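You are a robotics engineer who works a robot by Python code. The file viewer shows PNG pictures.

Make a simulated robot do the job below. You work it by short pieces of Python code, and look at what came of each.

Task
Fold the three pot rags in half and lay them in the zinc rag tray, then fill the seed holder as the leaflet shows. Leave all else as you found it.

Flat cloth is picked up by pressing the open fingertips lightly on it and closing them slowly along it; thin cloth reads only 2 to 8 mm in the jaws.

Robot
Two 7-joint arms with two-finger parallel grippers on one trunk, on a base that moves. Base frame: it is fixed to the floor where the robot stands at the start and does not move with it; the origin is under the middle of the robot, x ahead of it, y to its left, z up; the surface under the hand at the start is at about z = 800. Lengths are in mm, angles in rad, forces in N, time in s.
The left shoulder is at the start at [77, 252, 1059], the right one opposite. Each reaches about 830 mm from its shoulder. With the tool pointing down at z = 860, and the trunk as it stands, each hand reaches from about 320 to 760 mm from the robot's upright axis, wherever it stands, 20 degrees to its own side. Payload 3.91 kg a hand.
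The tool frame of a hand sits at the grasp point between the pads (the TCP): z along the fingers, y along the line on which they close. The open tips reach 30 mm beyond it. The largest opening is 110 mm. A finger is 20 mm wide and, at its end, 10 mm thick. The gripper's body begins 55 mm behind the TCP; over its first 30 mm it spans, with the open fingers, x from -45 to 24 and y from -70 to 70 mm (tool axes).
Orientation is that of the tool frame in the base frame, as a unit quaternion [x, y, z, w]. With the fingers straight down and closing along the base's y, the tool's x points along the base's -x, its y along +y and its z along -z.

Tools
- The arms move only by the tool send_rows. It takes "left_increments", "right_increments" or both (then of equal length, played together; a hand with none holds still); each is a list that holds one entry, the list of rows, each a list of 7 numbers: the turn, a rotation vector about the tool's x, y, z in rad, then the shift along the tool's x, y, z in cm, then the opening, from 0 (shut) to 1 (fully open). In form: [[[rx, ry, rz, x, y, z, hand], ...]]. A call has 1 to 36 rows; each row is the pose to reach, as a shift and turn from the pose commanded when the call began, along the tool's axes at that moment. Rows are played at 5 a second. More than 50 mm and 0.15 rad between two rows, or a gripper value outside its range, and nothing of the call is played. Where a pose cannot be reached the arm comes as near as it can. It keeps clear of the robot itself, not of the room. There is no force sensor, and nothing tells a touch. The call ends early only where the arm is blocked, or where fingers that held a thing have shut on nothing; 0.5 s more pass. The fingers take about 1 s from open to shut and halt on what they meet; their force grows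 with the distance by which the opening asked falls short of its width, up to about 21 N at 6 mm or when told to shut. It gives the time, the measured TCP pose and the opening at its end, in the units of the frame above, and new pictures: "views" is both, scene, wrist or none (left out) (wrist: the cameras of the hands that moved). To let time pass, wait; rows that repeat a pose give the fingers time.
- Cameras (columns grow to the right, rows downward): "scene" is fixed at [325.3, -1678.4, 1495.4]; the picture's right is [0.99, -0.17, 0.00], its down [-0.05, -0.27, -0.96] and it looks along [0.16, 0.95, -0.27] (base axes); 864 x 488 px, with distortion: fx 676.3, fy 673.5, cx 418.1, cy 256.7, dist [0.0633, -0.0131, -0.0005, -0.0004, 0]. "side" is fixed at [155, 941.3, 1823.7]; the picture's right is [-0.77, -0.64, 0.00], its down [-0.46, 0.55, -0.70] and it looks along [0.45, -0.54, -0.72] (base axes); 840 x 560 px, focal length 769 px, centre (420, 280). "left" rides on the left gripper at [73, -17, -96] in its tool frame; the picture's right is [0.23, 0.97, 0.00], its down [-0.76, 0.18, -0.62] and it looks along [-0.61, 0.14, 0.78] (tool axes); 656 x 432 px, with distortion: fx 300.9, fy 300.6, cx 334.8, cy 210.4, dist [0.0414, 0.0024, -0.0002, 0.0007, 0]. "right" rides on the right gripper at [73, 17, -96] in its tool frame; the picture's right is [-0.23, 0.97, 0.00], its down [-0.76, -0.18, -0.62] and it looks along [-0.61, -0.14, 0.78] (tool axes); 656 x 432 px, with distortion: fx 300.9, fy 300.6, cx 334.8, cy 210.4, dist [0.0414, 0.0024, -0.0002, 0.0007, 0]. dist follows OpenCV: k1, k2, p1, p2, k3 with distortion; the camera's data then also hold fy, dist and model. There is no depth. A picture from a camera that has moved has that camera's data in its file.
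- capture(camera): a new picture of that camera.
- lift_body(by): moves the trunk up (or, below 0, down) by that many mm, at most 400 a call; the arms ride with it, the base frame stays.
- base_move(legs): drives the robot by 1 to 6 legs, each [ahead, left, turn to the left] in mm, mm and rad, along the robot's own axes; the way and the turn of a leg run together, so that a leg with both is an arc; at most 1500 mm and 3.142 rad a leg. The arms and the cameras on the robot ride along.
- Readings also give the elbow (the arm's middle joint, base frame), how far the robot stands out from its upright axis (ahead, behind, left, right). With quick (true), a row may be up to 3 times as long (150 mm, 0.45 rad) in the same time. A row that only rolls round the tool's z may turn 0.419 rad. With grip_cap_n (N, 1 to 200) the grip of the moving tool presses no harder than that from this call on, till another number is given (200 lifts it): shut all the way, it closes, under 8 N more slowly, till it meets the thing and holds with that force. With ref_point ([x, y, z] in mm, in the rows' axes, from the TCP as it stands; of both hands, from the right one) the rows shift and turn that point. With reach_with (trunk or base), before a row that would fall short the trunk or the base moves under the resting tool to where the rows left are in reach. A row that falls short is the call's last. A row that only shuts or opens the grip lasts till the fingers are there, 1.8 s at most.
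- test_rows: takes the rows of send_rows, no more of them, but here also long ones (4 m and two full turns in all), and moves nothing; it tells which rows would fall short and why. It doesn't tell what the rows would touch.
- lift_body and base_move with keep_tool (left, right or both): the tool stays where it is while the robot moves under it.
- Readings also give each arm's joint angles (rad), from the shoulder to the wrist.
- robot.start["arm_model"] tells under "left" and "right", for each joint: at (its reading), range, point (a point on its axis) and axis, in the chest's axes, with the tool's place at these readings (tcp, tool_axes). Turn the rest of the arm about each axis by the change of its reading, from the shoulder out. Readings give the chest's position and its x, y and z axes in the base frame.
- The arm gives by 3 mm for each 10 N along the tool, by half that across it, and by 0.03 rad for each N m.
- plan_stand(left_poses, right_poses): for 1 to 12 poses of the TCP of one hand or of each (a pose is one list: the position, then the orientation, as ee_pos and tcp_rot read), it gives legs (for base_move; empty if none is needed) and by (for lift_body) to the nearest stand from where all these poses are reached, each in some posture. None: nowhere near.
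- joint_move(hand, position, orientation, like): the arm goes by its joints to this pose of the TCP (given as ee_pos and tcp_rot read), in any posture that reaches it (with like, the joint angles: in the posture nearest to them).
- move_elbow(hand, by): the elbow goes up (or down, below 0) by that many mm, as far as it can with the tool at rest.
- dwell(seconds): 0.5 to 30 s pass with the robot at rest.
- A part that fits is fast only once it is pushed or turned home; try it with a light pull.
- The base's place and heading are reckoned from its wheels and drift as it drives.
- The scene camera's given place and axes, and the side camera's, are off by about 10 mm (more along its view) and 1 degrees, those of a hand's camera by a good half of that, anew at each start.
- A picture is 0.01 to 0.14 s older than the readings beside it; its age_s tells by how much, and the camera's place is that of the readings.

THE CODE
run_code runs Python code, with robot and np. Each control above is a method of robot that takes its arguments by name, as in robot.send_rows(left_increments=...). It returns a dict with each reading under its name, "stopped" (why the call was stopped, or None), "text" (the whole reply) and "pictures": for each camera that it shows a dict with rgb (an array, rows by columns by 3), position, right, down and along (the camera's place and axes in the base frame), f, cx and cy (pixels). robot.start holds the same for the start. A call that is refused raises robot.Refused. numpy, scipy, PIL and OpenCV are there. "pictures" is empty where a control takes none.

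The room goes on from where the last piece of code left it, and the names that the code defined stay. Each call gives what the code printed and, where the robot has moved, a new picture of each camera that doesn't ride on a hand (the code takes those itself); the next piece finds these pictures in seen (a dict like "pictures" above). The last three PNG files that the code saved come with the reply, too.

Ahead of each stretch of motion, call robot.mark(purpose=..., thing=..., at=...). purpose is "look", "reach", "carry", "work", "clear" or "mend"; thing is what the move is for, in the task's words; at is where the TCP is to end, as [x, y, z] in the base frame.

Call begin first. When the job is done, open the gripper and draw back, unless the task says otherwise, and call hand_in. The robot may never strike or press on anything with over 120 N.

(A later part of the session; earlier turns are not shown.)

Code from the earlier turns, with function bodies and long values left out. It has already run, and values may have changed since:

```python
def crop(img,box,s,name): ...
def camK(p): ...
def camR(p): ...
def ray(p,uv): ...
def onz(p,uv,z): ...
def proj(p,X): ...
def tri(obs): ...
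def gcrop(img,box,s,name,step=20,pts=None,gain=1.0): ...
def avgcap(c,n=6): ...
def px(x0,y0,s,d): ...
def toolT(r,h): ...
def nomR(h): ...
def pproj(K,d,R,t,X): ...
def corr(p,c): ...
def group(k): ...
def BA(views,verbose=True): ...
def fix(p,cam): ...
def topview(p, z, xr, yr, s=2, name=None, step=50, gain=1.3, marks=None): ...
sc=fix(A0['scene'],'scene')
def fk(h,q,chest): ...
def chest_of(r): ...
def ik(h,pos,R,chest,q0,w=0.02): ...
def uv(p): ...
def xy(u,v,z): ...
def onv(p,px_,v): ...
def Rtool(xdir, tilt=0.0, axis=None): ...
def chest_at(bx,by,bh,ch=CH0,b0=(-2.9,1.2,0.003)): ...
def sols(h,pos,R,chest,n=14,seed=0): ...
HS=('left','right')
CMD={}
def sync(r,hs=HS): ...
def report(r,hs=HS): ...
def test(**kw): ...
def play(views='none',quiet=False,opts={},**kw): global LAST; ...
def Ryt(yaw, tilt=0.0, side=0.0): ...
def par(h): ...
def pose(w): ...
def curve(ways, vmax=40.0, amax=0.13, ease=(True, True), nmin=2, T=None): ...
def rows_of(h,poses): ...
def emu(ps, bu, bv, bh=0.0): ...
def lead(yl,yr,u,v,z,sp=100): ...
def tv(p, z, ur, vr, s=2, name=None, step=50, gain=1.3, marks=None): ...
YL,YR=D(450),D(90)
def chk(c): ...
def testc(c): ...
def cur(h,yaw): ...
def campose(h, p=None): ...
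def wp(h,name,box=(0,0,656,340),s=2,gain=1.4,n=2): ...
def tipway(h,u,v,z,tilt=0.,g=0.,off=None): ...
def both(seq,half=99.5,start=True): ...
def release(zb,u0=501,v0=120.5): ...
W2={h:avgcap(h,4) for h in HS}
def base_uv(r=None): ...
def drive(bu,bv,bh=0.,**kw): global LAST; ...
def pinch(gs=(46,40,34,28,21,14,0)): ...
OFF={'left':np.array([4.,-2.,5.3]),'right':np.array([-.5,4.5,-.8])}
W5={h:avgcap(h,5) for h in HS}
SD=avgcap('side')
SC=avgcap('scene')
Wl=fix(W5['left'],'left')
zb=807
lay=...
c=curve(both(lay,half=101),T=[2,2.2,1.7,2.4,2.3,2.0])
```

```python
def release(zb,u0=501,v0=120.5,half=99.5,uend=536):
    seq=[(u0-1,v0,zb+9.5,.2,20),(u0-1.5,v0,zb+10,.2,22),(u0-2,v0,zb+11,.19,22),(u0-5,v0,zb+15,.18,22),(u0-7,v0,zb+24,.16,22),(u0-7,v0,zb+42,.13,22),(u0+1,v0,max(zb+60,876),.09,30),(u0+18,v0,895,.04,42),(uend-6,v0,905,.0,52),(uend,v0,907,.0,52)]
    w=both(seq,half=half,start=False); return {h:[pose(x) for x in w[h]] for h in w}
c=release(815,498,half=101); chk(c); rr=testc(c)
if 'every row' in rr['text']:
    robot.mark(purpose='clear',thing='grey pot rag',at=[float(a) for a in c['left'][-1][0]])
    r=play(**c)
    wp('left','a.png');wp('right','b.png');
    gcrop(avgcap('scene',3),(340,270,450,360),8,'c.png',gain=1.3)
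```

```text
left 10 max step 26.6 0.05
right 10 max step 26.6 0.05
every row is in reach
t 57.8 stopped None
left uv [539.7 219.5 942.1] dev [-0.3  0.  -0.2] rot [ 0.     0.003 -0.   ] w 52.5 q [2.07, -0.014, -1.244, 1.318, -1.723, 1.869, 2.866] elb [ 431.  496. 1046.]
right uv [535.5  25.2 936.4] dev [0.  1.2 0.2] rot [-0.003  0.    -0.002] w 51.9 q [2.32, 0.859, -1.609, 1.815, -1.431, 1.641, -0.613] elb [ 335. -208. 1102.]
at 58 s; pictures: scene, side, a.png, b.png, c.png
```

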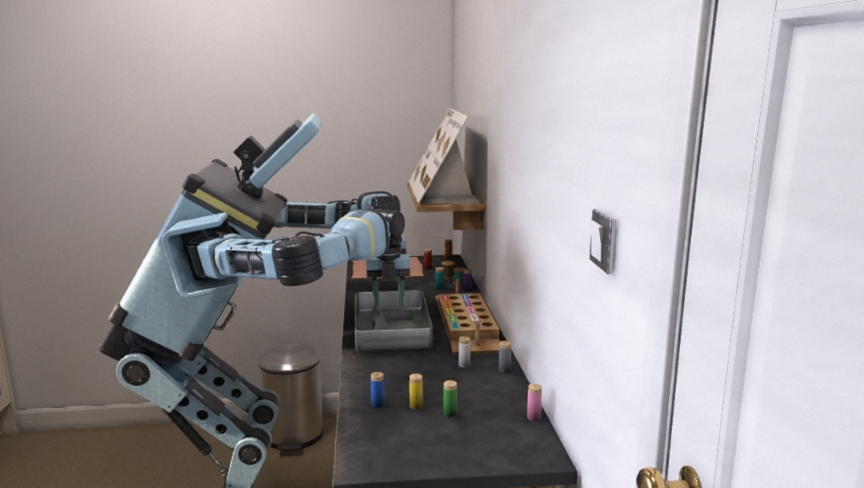

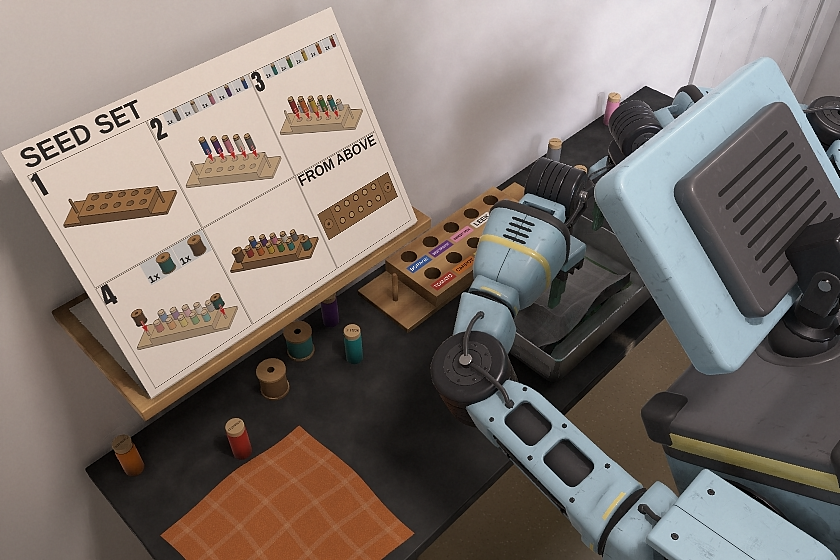

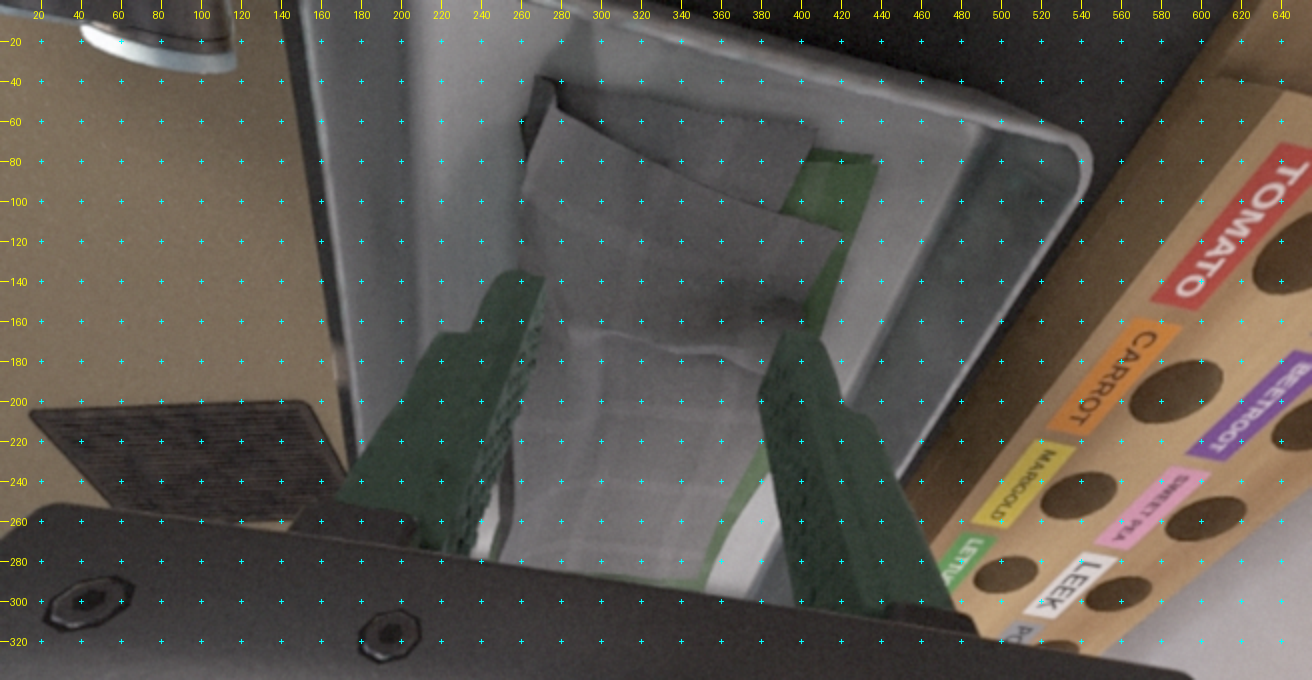

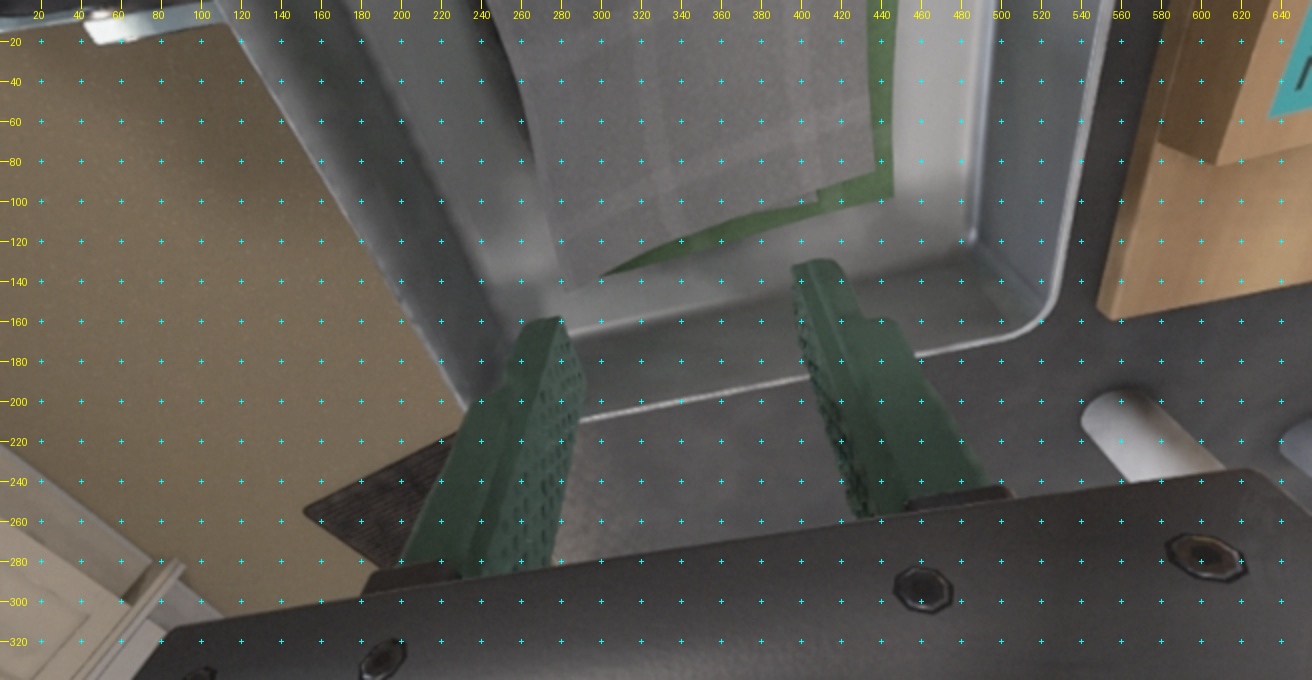

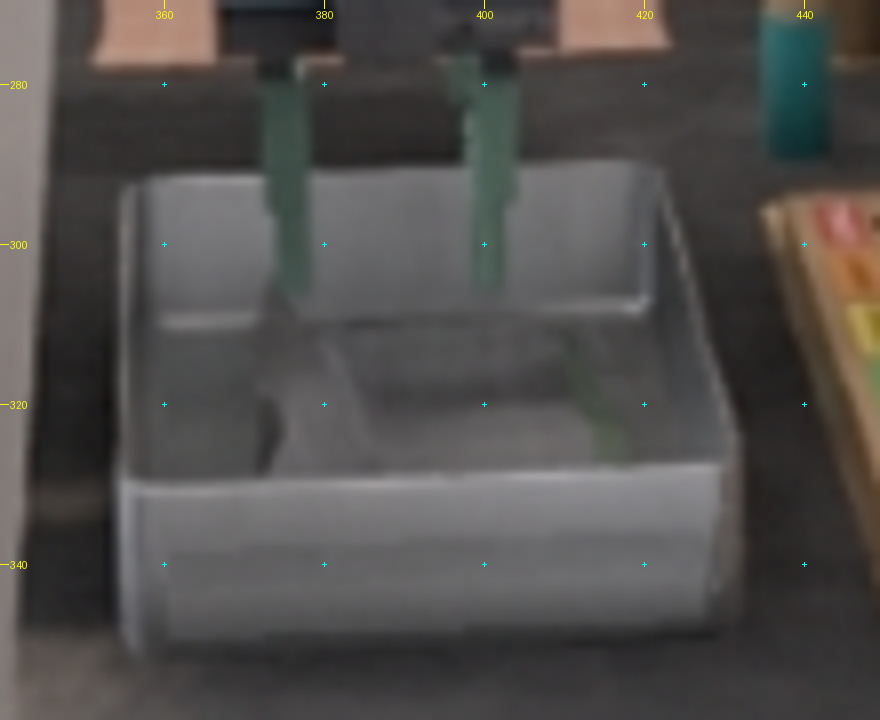

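```python
def enh(p,lo=None,hi=None,box=None):
    q=dict(p); im=p['rgb'].astype(float); g=im.mean(2) if box is None else im[box[1]:box[3],box[0]:box[2]].mean(2)
    lo=np.percentile(g,2) if lo is None else lo; hi=np.percentile(g,98) if hi is None else hi
    q['rgb']=np.clip((im-lo)/(hi-lo)*255,0,255).astype(np.uint8); return q
W6={h:avgcap(h,10) for h in HS}; SD=avgcap('side',8); SC=avgcap('scene',8)
def world(p,h,off=None):
    q=fix(p,h); q['position']=q['position']-xy(*(OFF[h] if off is None else off)); return q
Wl=world(W6['left'],'left'); Wr=world(W6['right'],'right')
tv(enh(Wl,20,140),812,(440,660),(-40,290),4,'a.png',step=25,gain=1)
gcrop(enh(SD,10,120),(490,210,660,390),7,'b.png',step=10)
gcrop(enh(SC,50,140),(355,290,430,335),16,'c.png',step=5)
```

```text
at 58 s; pictures: a.png, b.png, c.png
```

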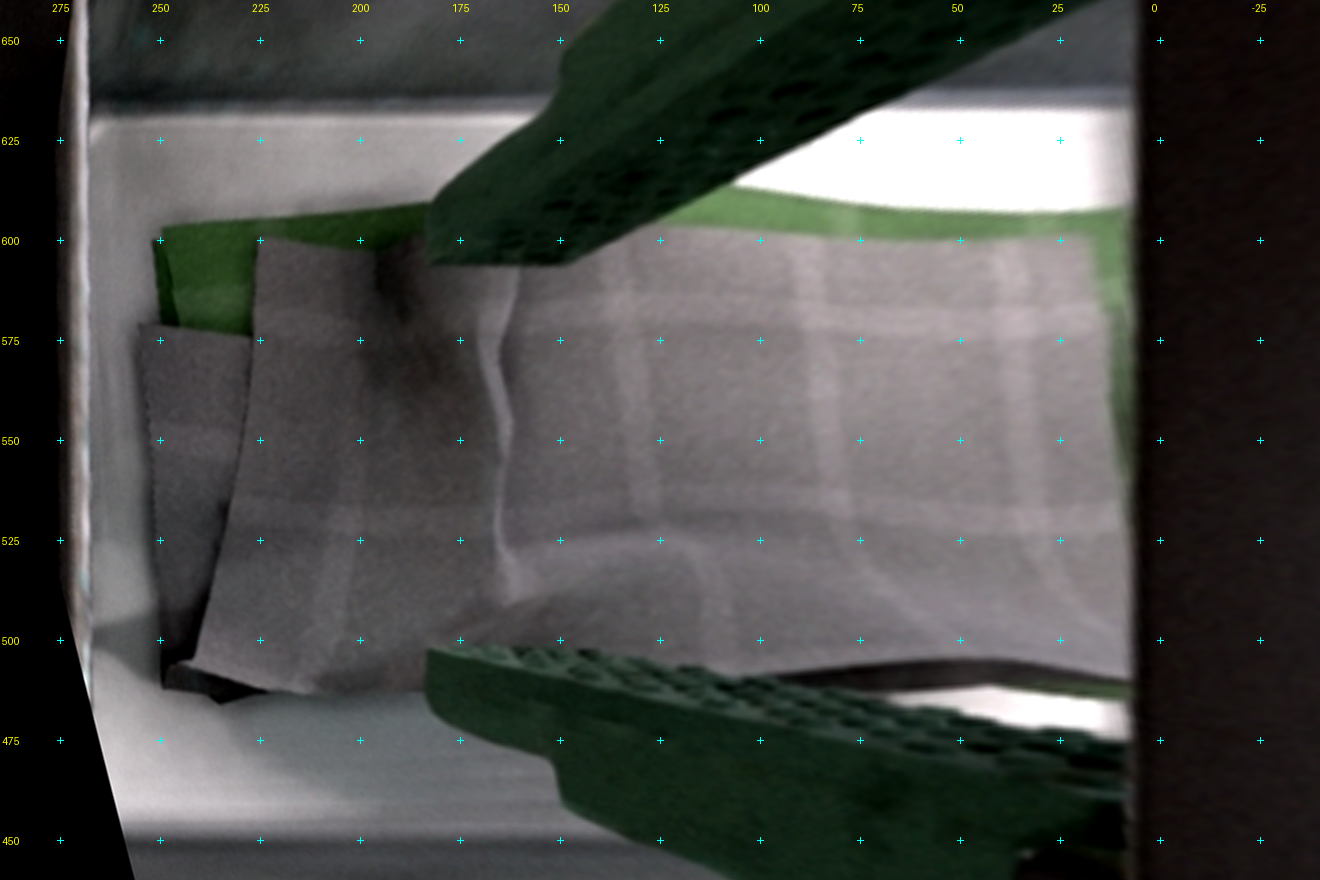

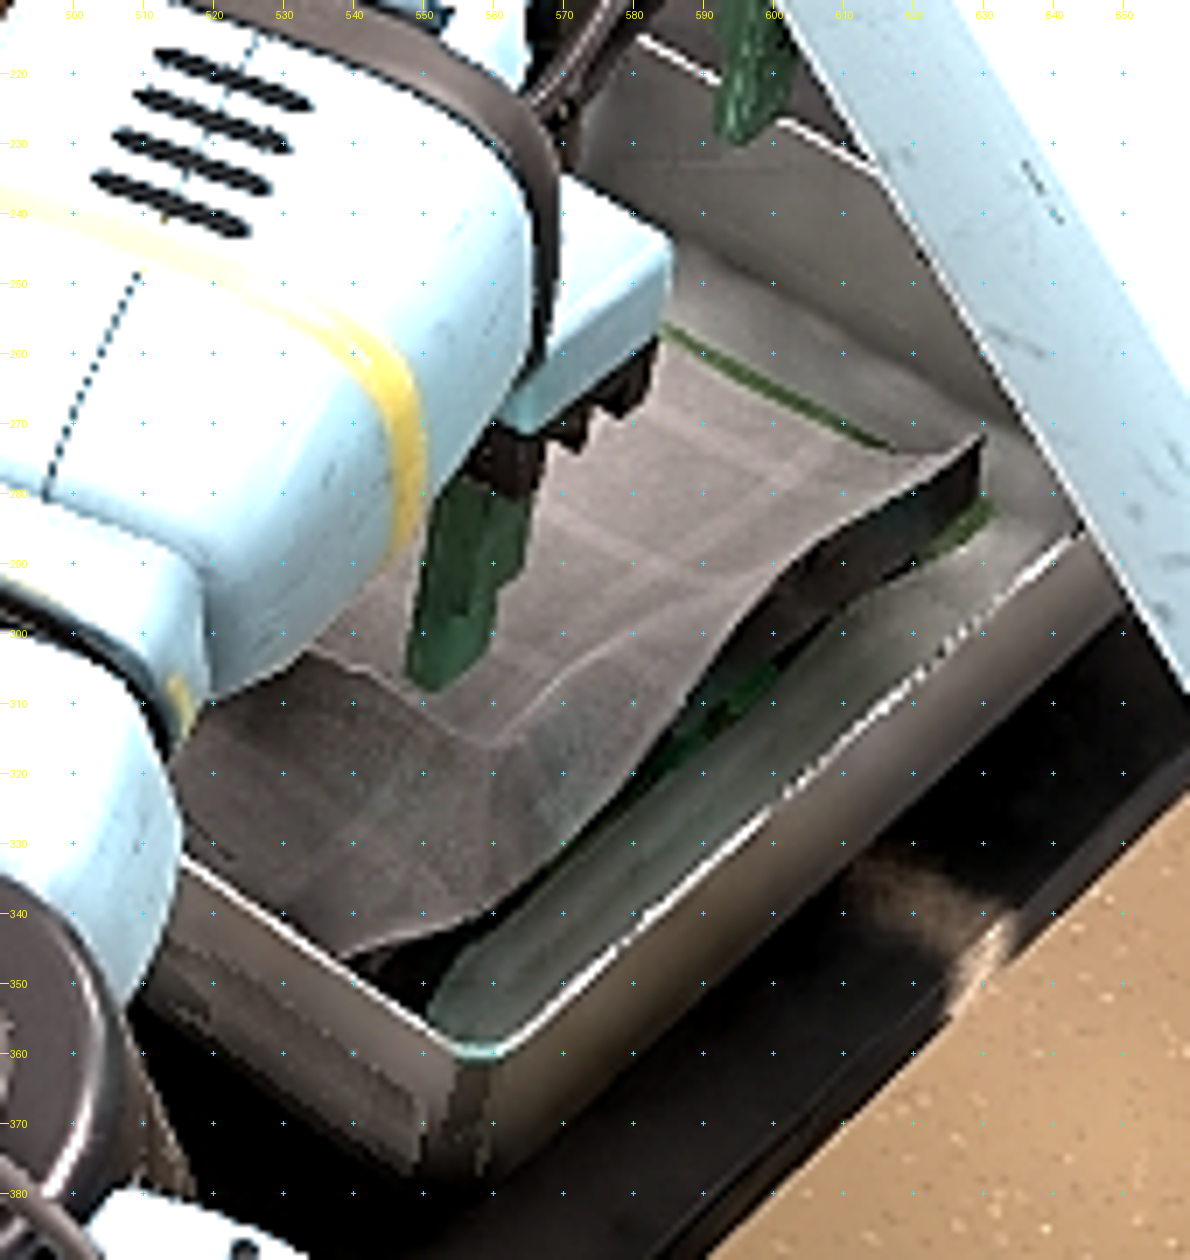

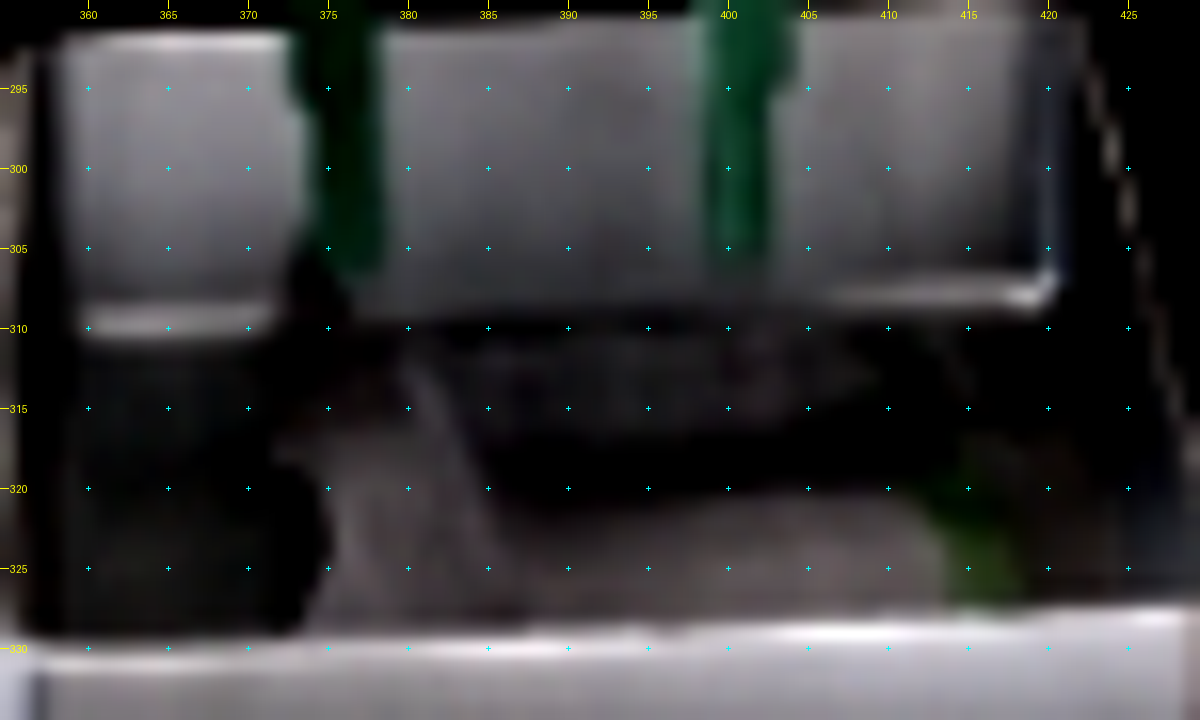

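```python
sd=fix(SD,'side'); sc=fix(SC,'scene')
gcrop(enh(W6['right'],30,150),(220,0,460,170),6,'a.png',step=10)
gcrop(enh(W6['left'],20,130),(230,20,450,300),4.5,'b.png',step=10)
X,e=tri([(sd,(629.8,271.6)),(Wr,(283,145.5))]); print('right end',uv(X).round(1),e)
X,e=tri([(sc,(374,305)),(Wl,(277.5,52.5))]); print('left end',uv(X).round(1),e)
for z in(820,830,840): print(z,uv(onz(Wl,(277.5,52.5),z)).round(1),proj(sd,onz(Wl,(277.5,52.5),z)).round(1),proj(sc,onz(Wl,(277.5,52.5),z)).round(1))
# ridge line: side pixels against the left picture
ridge=[(629.8,271.6),(620,277),(608,284),(598,293),(590,306),(583,316),(574,327),(566,335),(558,340),(548,343),(539,346.5)]
for z in (825,835,845):
    print(z,[tuple(proj(Wl,onz(sd,q,z))[0].round(0)) for q in ridge])
    print('   ',[tuple(uv(onz(sd,q,z))[:2].round(0)) for q in ridge])
```

```text
right end [491.8   2.6 834.7] [array([-0.2,  0.1]), array([-0.2,  0.5])]
left end [497.7 246.1 827.7] [array([-0.2, -0. ]), array([1. , 0.3])]
820 [496.2 244.4 820. ] [[541.3 350.8]] [[373.3 307.6]]
830 [497.4 246.6 830. ] [[540.5 347.3]] [[373.7 304.2]]
840 [498.6 248.9 840. ] [[539.8 343.8]] [[374.  300.7]]
825 [(np.float64(250.0), np.float64(299.0)), (np.float64(256.0), np.float64(286.0)), (np.float64(263.0), np.float64(269.0)), (np.float64(266.0), np.float64(248.0)), (np.float64(260.0), np.float64(219.0)), (np.float64(256.0), np.float64(193.0)), (np.float64(253.0), np.float64(160.0)), (np.float64(254.0), np.float64(131.0)), (np.float64(260.0), np.float64(107.0)), (np.float64(274.0), np.float64(84.0)), (np.float64(286.0), np.float64(59.0))]
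    [(np.float64(496.0), np.float64(-7.0)), (np.float64(500.0), np.float64(17.0)), (np.float64(505.0), np.float64(46.0)), (np.float64(505.0), np.float64(76.0)), (np.float64(497.0), np.float64(111.0)), (np.float64(491.0), np.float64(138.0)), (np.float64(487.0), np.float64(169.0)), (np.float64(486.0), np.float64(192.0)), (np.float64(489.0), np.float64(210.0)), (np.float64(497.0), np.float64(227.0)), (np.float64(502.0), np.float64(244.0))]
835 [(np.float64(245.0), np.float64(301.0)), (np.float64(251.0), np.float64(288.0)), (np.float64(258.0), np.float64(270.0)), (np.float64(260.0), np.float64(249.0)), (np.float64(253.0), np.float64(219.0)), (np.float64(249.0), np.float64(191.0)), (np.float64(245.0), np.float64(156.0)), (np.float64(245.0), np.float64(125.0)), (np.float64(251.0), np.float64(99.0)), (np.float64(265.0), np.float64(74.0)), (np.float64(278.0), np.float64(47.0))]
    [(np.float64(492.0), np.float64(2.0)), (np.float64(496.0), np.float64(26.0)), (np.float64(501.0), np.float64(55.0)), (np.float64(501.0), np.float64(85.0)), (np.float64(492.0), np.float64(120.0)), (np.float64(487.0), np.float64(147.0)), (np.float64(483.0), np.float64(177.0)), (np.float64(482.0), np.float64(200.0)), (np.float64(485.0), np.float64(218.0)), (np.float64(492.0), np.float64(235.0)), (np.float64(498.0), np.float64(251.0))]
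845 [(np.float64(238.0), np.float64(304.0)), (np.float64(244.0), np.float64(290.0)), (np.float64(251.0), np.float64(272.0)), (np.float64(253.0), np.float64(249.0)), (np.float64(246.0), np.float64(218.0)), (np.float64(240.0), np.float64(189.0)), (np.float64(236.0), np.float64(151.0)), (np.float64(235.0), np.float64(118.0)), (np.float64(240.0), np.float64(90.0)), (np.float64(255.0), np.float64(63.0)), (np.float64(269.0), np.float64(33.0))]
    [(np.float64(487.0), np.float64(12.0)), (np.float64(492.0), np.float64(35.0)), (np.float64(497.0), np.float64(64.0)), (np.float64(496.0), np.float64(94.0)), (np.float64(488.0), np.float64(128.0)), (np.float64(483.0), np.float64(155.0)), (np.float64(479.0), np.float64(185.0)), (np.float64(478.0), np.float64(208.0)), (np.float64(481.0), np.float64(225.0)), (np.float64(488.0), np.float64(242.0)), (np.float64(494.0), np.float64(258.0))]
at 58 s; pictures: a.png, b.png
```

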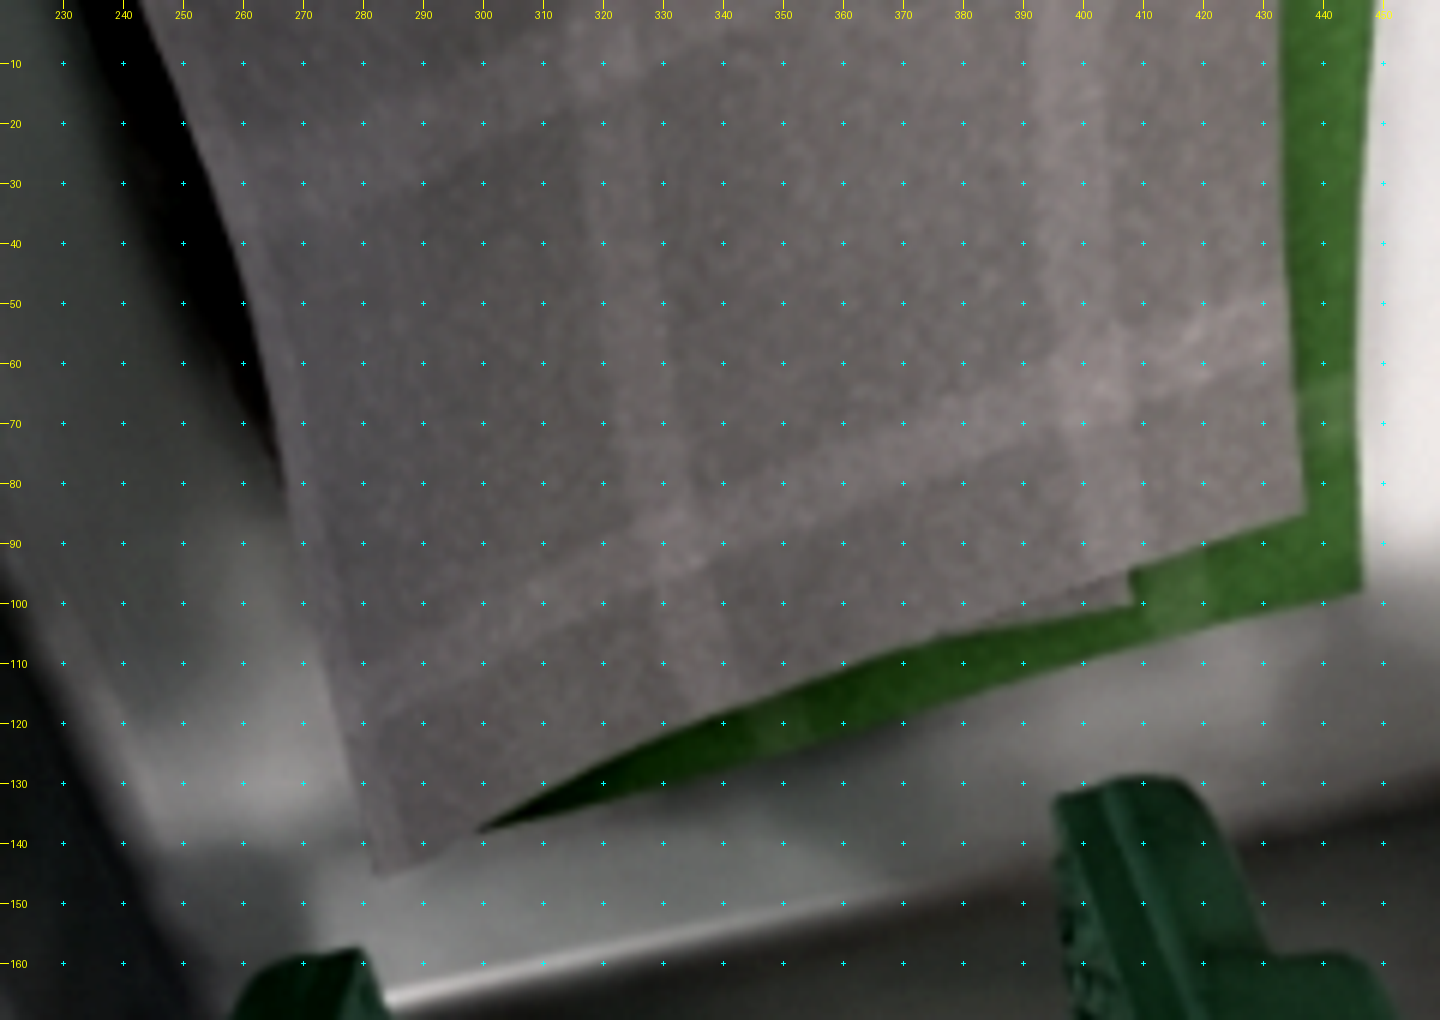

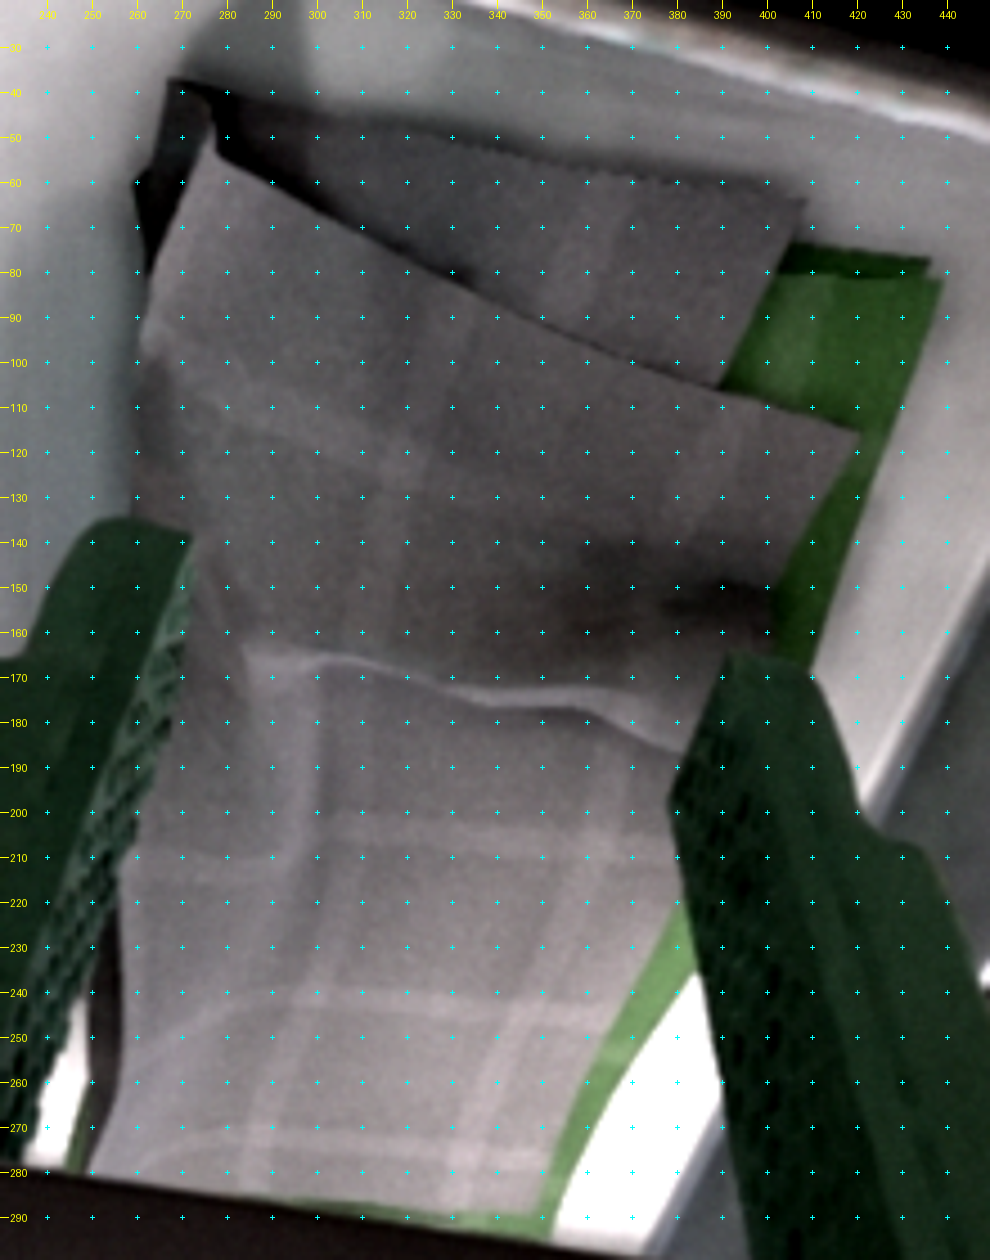

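```python
W2l=world(W2['left'],'left',[4.5,-4.5,5]); W2r=world(W2['right'],'right',[1,2.5,-.8])
X,e=tri([(sc,(372.6,309.3)),(W2l,(265,59.5))]); print('green left end',uv(X).round(1),e)
X,e=tri([(sd,(630,276.2)),(W2r,(283.6,146))]); print('green right end',uv(X).round(1),e)
X,e=tri([(sd,(573,248.5)),(W2r,(443.5,95.5))]); print('green right free corner',uv(X).round(1),e)
X,e=tri([(W2l,(265,59.5)),(world(W5['left'],'left'),(177.5,26.5))]); print('green left end',uv(X).round(1),e)
wl=[tipway('left',*a) for a in[(500,236,870,0,36),(495,236,821,0,36),(480,238,822,.1,0),(474,238,840,0,16),(500,238,900,0,50)]]
wr=[tipway('right',*a) for a in[(500,13,870,0,36),(493,13,821,0,36),(480,13,822,.1,0),(474,13,840,0,16),(500,13,900,0,50)]]
test(left=[pose(w) for w in wl],right=[pose(w) for w in wr]);
```

```text
green left end [491.7 236.  818.3] [array([-0.7, -0.1]), array([3.5, 1. ])]
green right end [490.1  -1.6 821.7] [array([ 0.3, -0.1]), array([ 0.2, -0.7])]
green right free corner [610.9   4.1 811.7] [array([0.4, 0.1]), array([ 1. , -0.7])]
green left end [488.  232.6 810.6] [array([-0.5,  2.5]), array([ 0.2, -2.4])]
every row is in reach
at 58 s; pictures: scene, side
```

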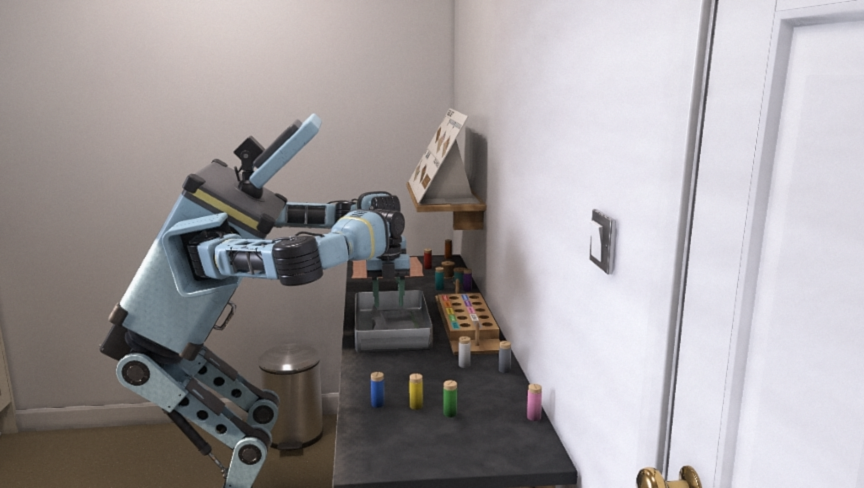

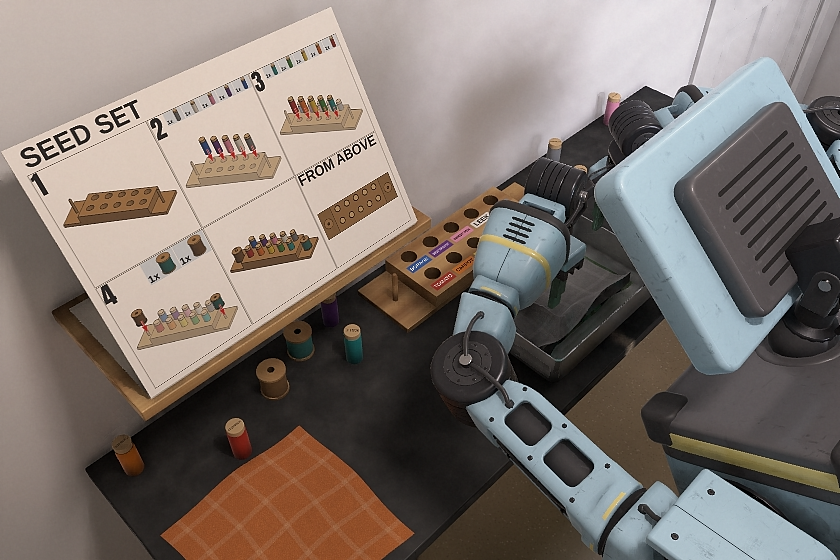

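```python
wl=[cur('left',YL)]+[tipway('left',*a) for a in[(503,234,868,0,36),(495,236,835,0,36),(495,236,820,0,36)]]
wr=[cur('right',YR)]+[tipway('right',*a) for a in[(502,14,868,0,36),(493,13,836,0,36),(493,13,821,0,36)]]
c=curve({'left':wl,'right':wr},T=[2,1.6,1.4]); chk(c)
robot.mark(purpose='mend',thing='grey pot rag',at=[float(a) for a in c['left'][-1][0]])
r=play(**c)
def wq(h,name,box,s,lo=15,hi=140,n=4):
    p=avgcap(h,n); gcrop(enh(p,lo,hi),box,s,name,step=20); return p
wq('left','a.png',(180,40,560,300),3.5);wq('right','b.png',(180,0,560,260),3.5);
```

```text
left 8 max step 20.4 0.0
right 8 max step 20.2 0.0
t 59.7 stopped None
left uv [498.5 234.9 855.5] dev [-0.5  0.9  0.2] rot [ 0.003 -0.    -0.   ] w 36.6 q [1.946, 0.098, -1.388, 1.566, -1.765, 1.733, 3.005] elb [ 428.  532. 1002.]
right uv [492.5  17.6 850.6] dev [0.  0.1 0.4] rot [-0.003  0.    -0.002] w 35.7 q [2.175, 0.965, -1.679, 2.011, -1.583, 1.494, -0.525] elb [ 313. -232. 1065.]
at 60 s; pictures: scene, side, a.png, b.png
```

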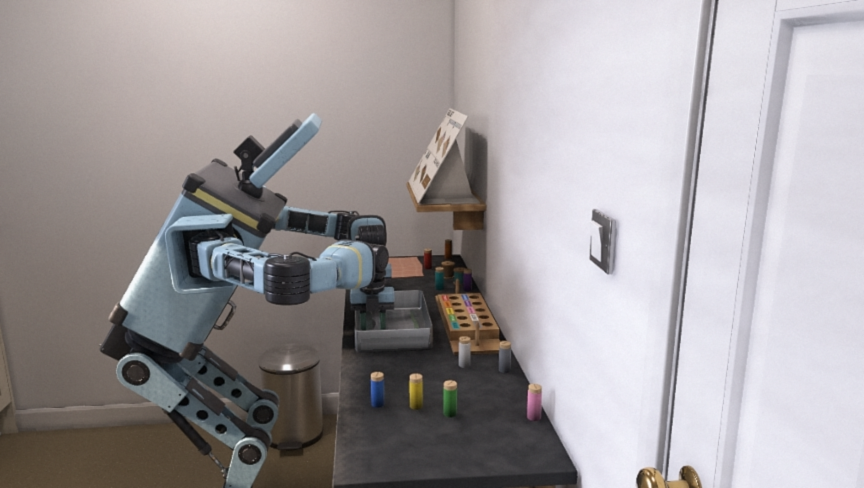

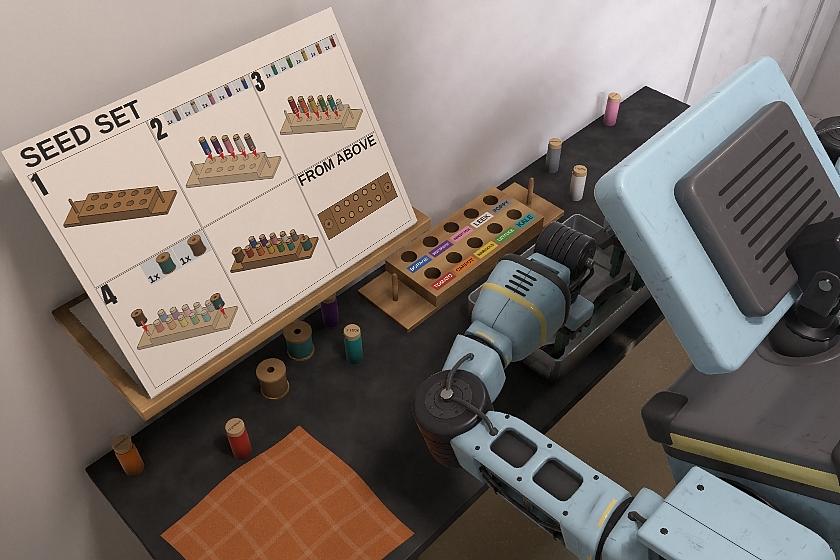

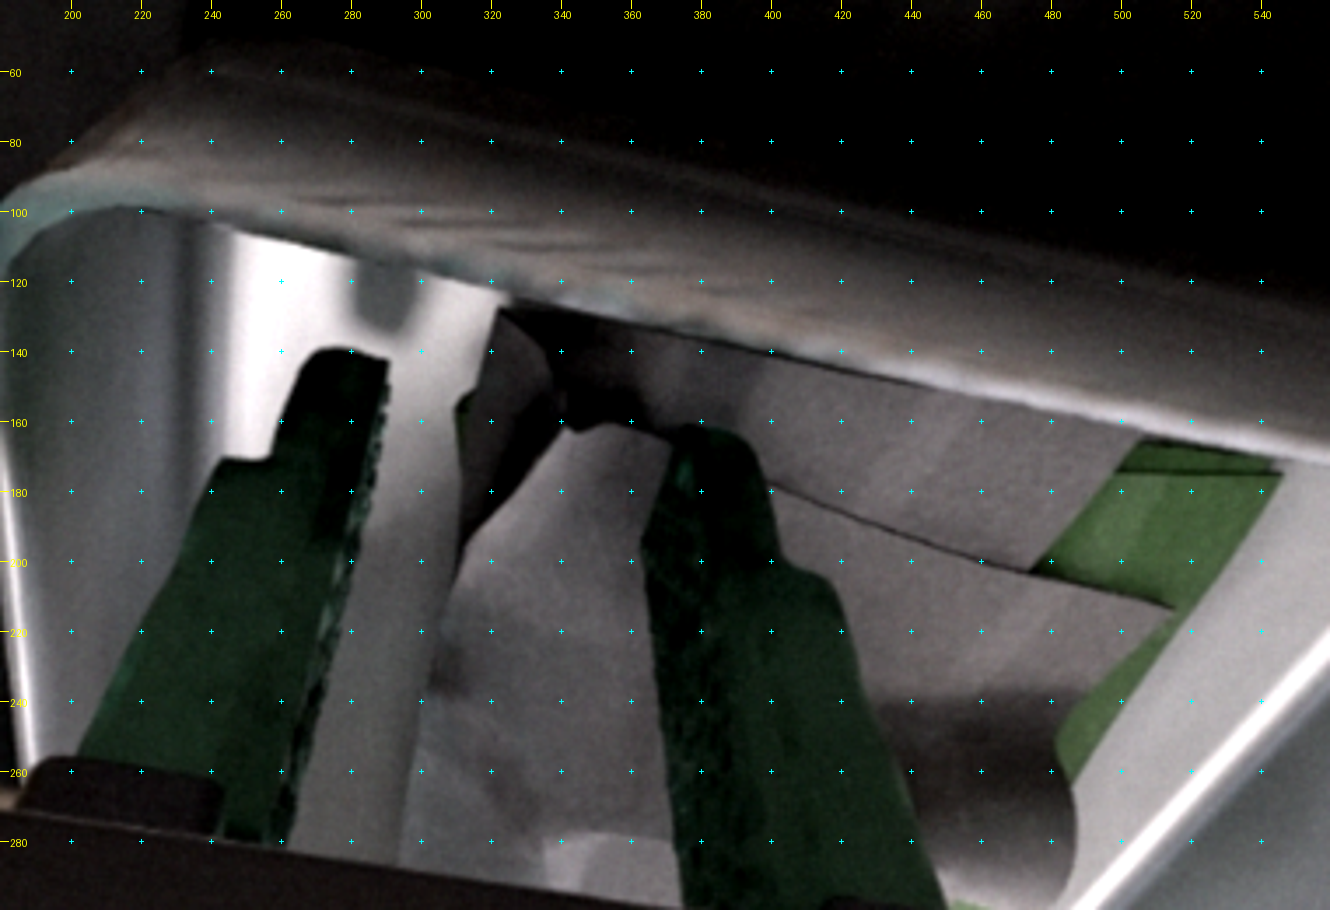

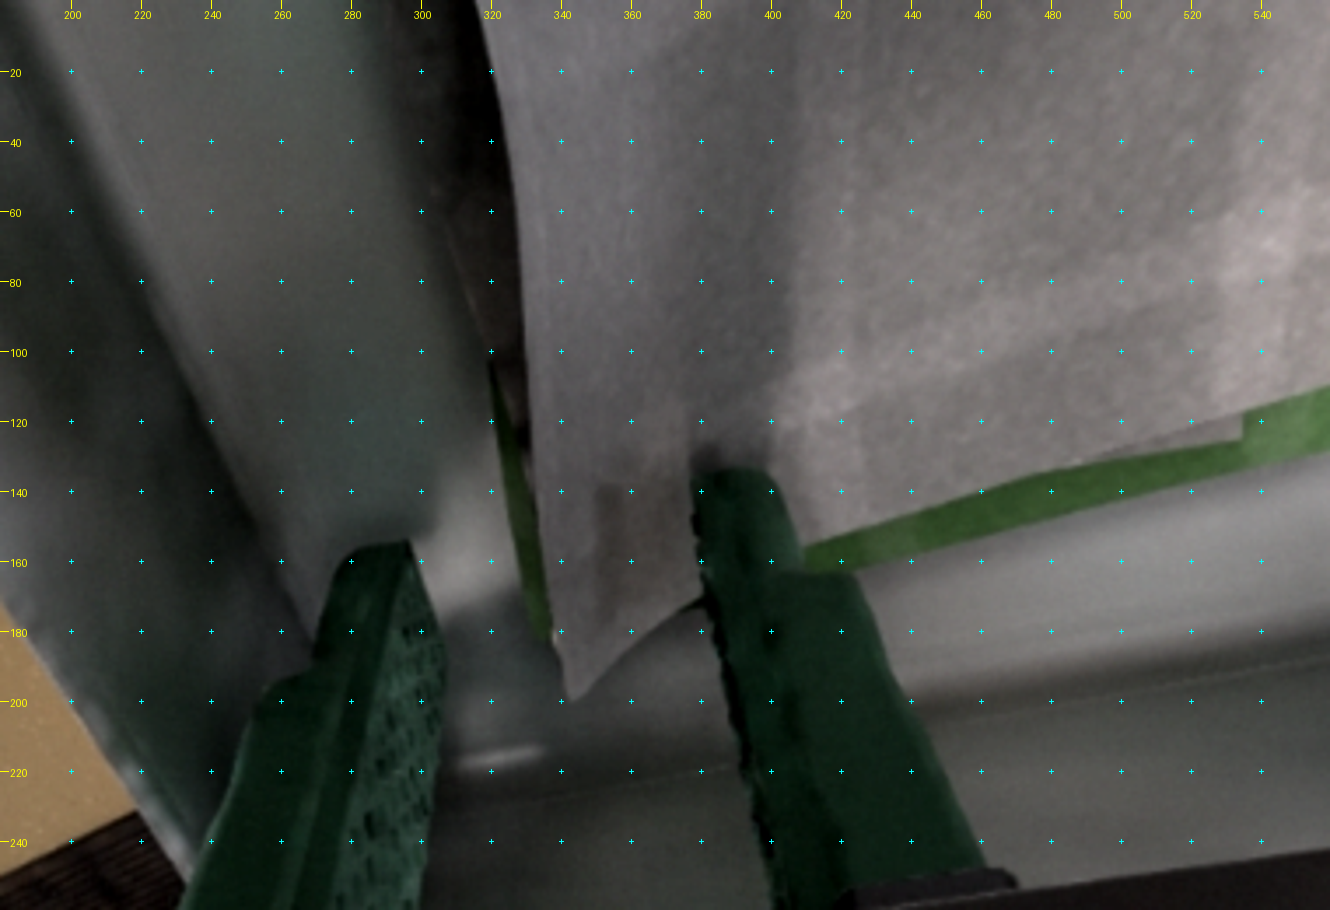

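```python
robot.mark(purpose='mend',thing='grey pot rag',at=[float(a) for a in CMD['left'][0]])
r=pinch((24,14,0))
wq('left','a.png',(180,40,560,300),3.5);wq('right','b.png',(180,0,620,260),3);
```

```text
t 61.3 stopped None
left uv [498.5 234.9 855.4] dev [-0.5  0.9  0.1] rot [ 0.003 -0.    -0.   ] w 2.7 q [1.944, 0.098, -1.388, 1.566, -1.765, 1.733, 3.005] elb [ 428.  532. 1002.]
right uv [492.5  17.6 850.6] dev [0.  0.1 0.4] rot [-0.003  0.    -0.002] w 2.7 q [2.175, 0.965, -1.679, 2.011, -1.583, 1.494, -0.525] elb [ 313. -232. 1065.]
at 61 s; pictures: scene, side, a.png, b.png
```

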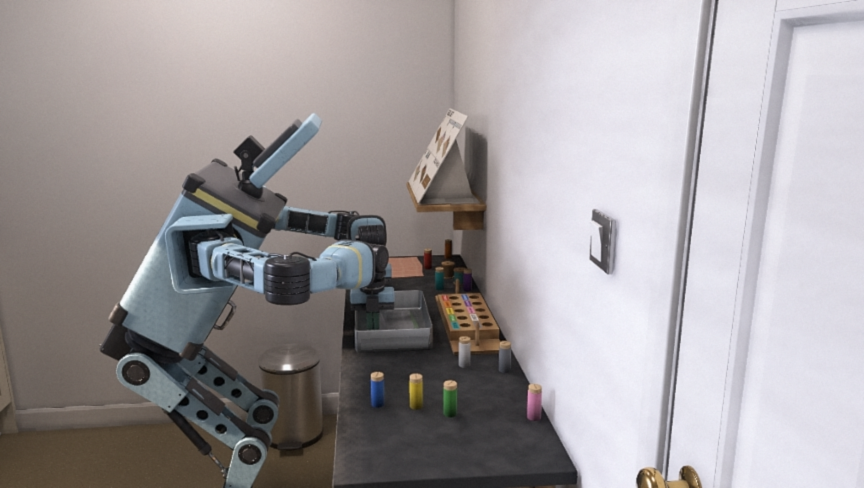

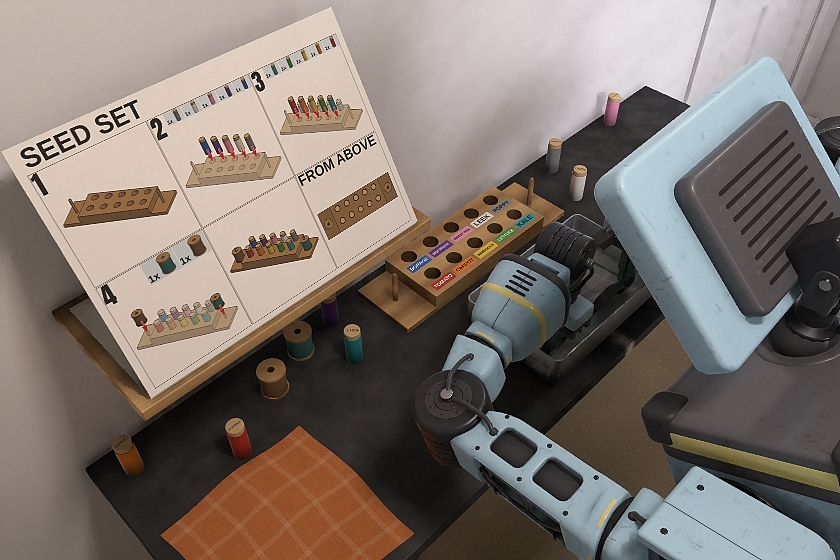

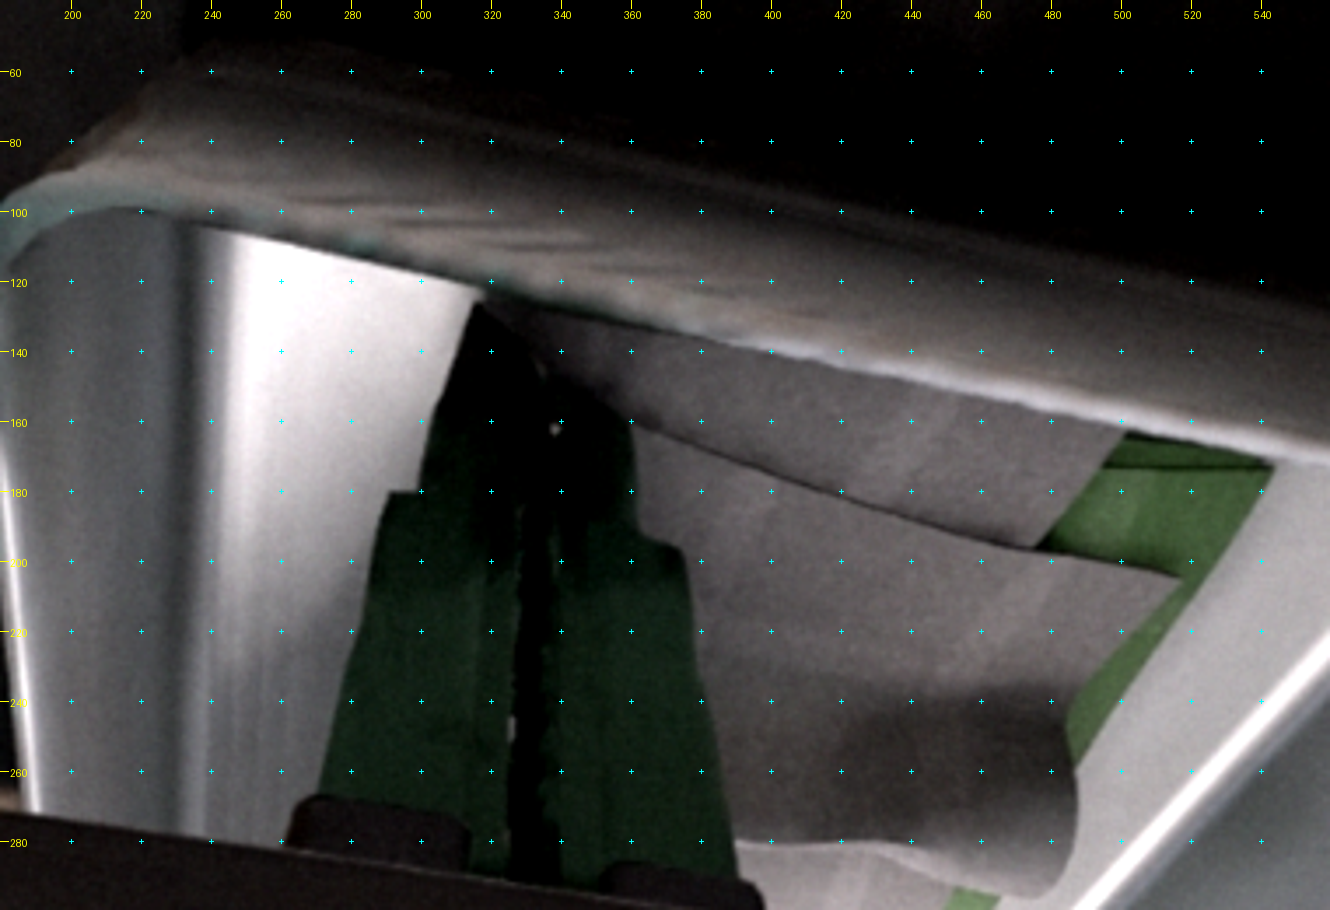

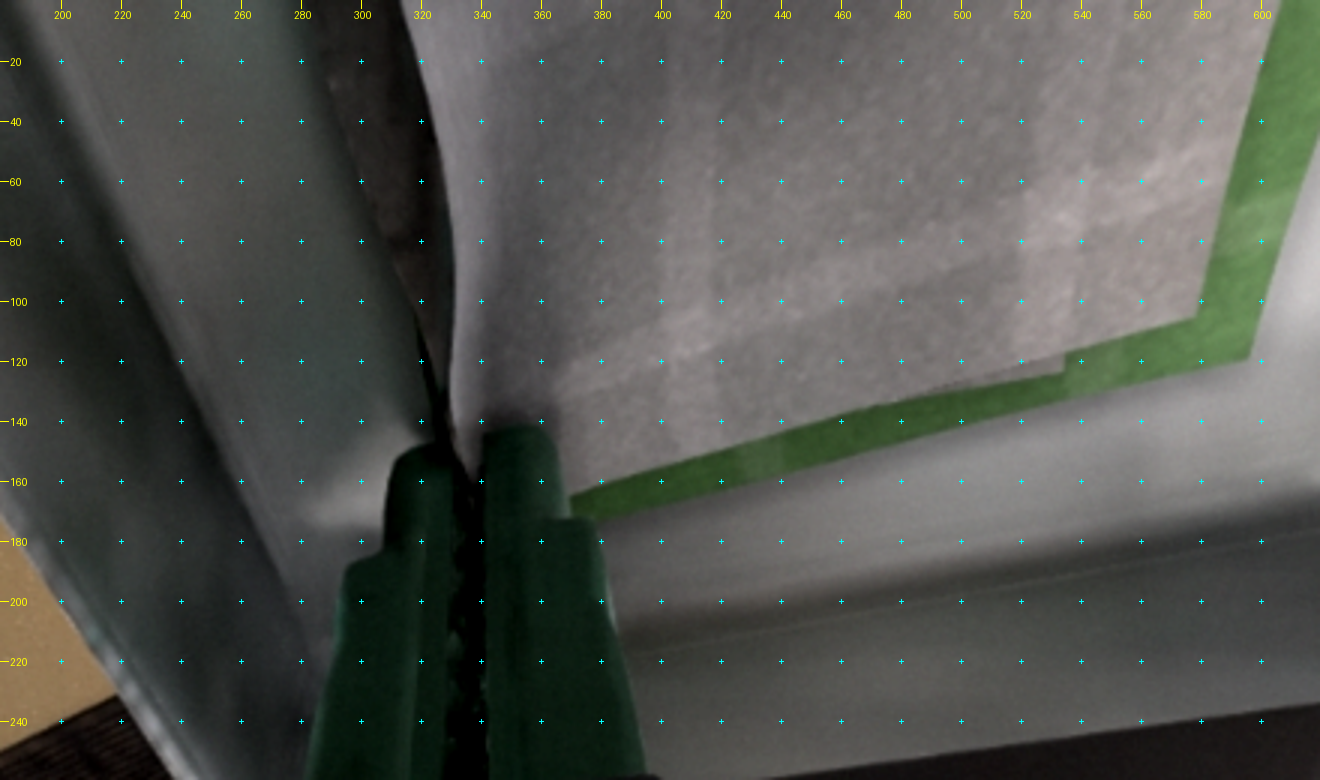

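```python
wl=[cur('left',YL)]+[tipway('left',*a) for a in[(487,237,824,0,0),(477,238,823,0,0)]]
wr=[cur('right',YR)]+[tipway('right',*a) for a in[(486,12,825,0,0),(478,11.5,824,0,0)]]
c=curve({'left':wl,'right':wr},vmax=6); chk(c); rr=testc(c)
robot.mark(purpose='mend',thing='grey pot rag',at=[float(a) for a in c['left'][-1][0]])
r=play(**c)
wq('left','a.png',(180,40,620,320),3);wq('right','b.png',(180,0,640,260),3);
```

```text
left 6 max step 4.9 0.0
right 6 max step 4.1 0.0
every row is in reach
t 62.8 stopped None
left uv [480.3 236.5 858.9] dev [-0.7  0.5  0.6] rot [ 0.003 -0.    -0.002] w 2.7 q [1.766, 0.059, -1.183, 1.641, -1.941, 1.937, 3.007] elb [415. 520. 949.]
right uv [477.7  16.6 854. ] dev [0.2 0.6 0.8] rot [-0.003  0.    -0.002] w 2.7 q [2.201, 0.993, -1.696, 2.068, -1.576, 1.492, -0.497] elb [ 306. -238. 1069.]
at 63 s; pictures: scene, side, a.png, b.png
```

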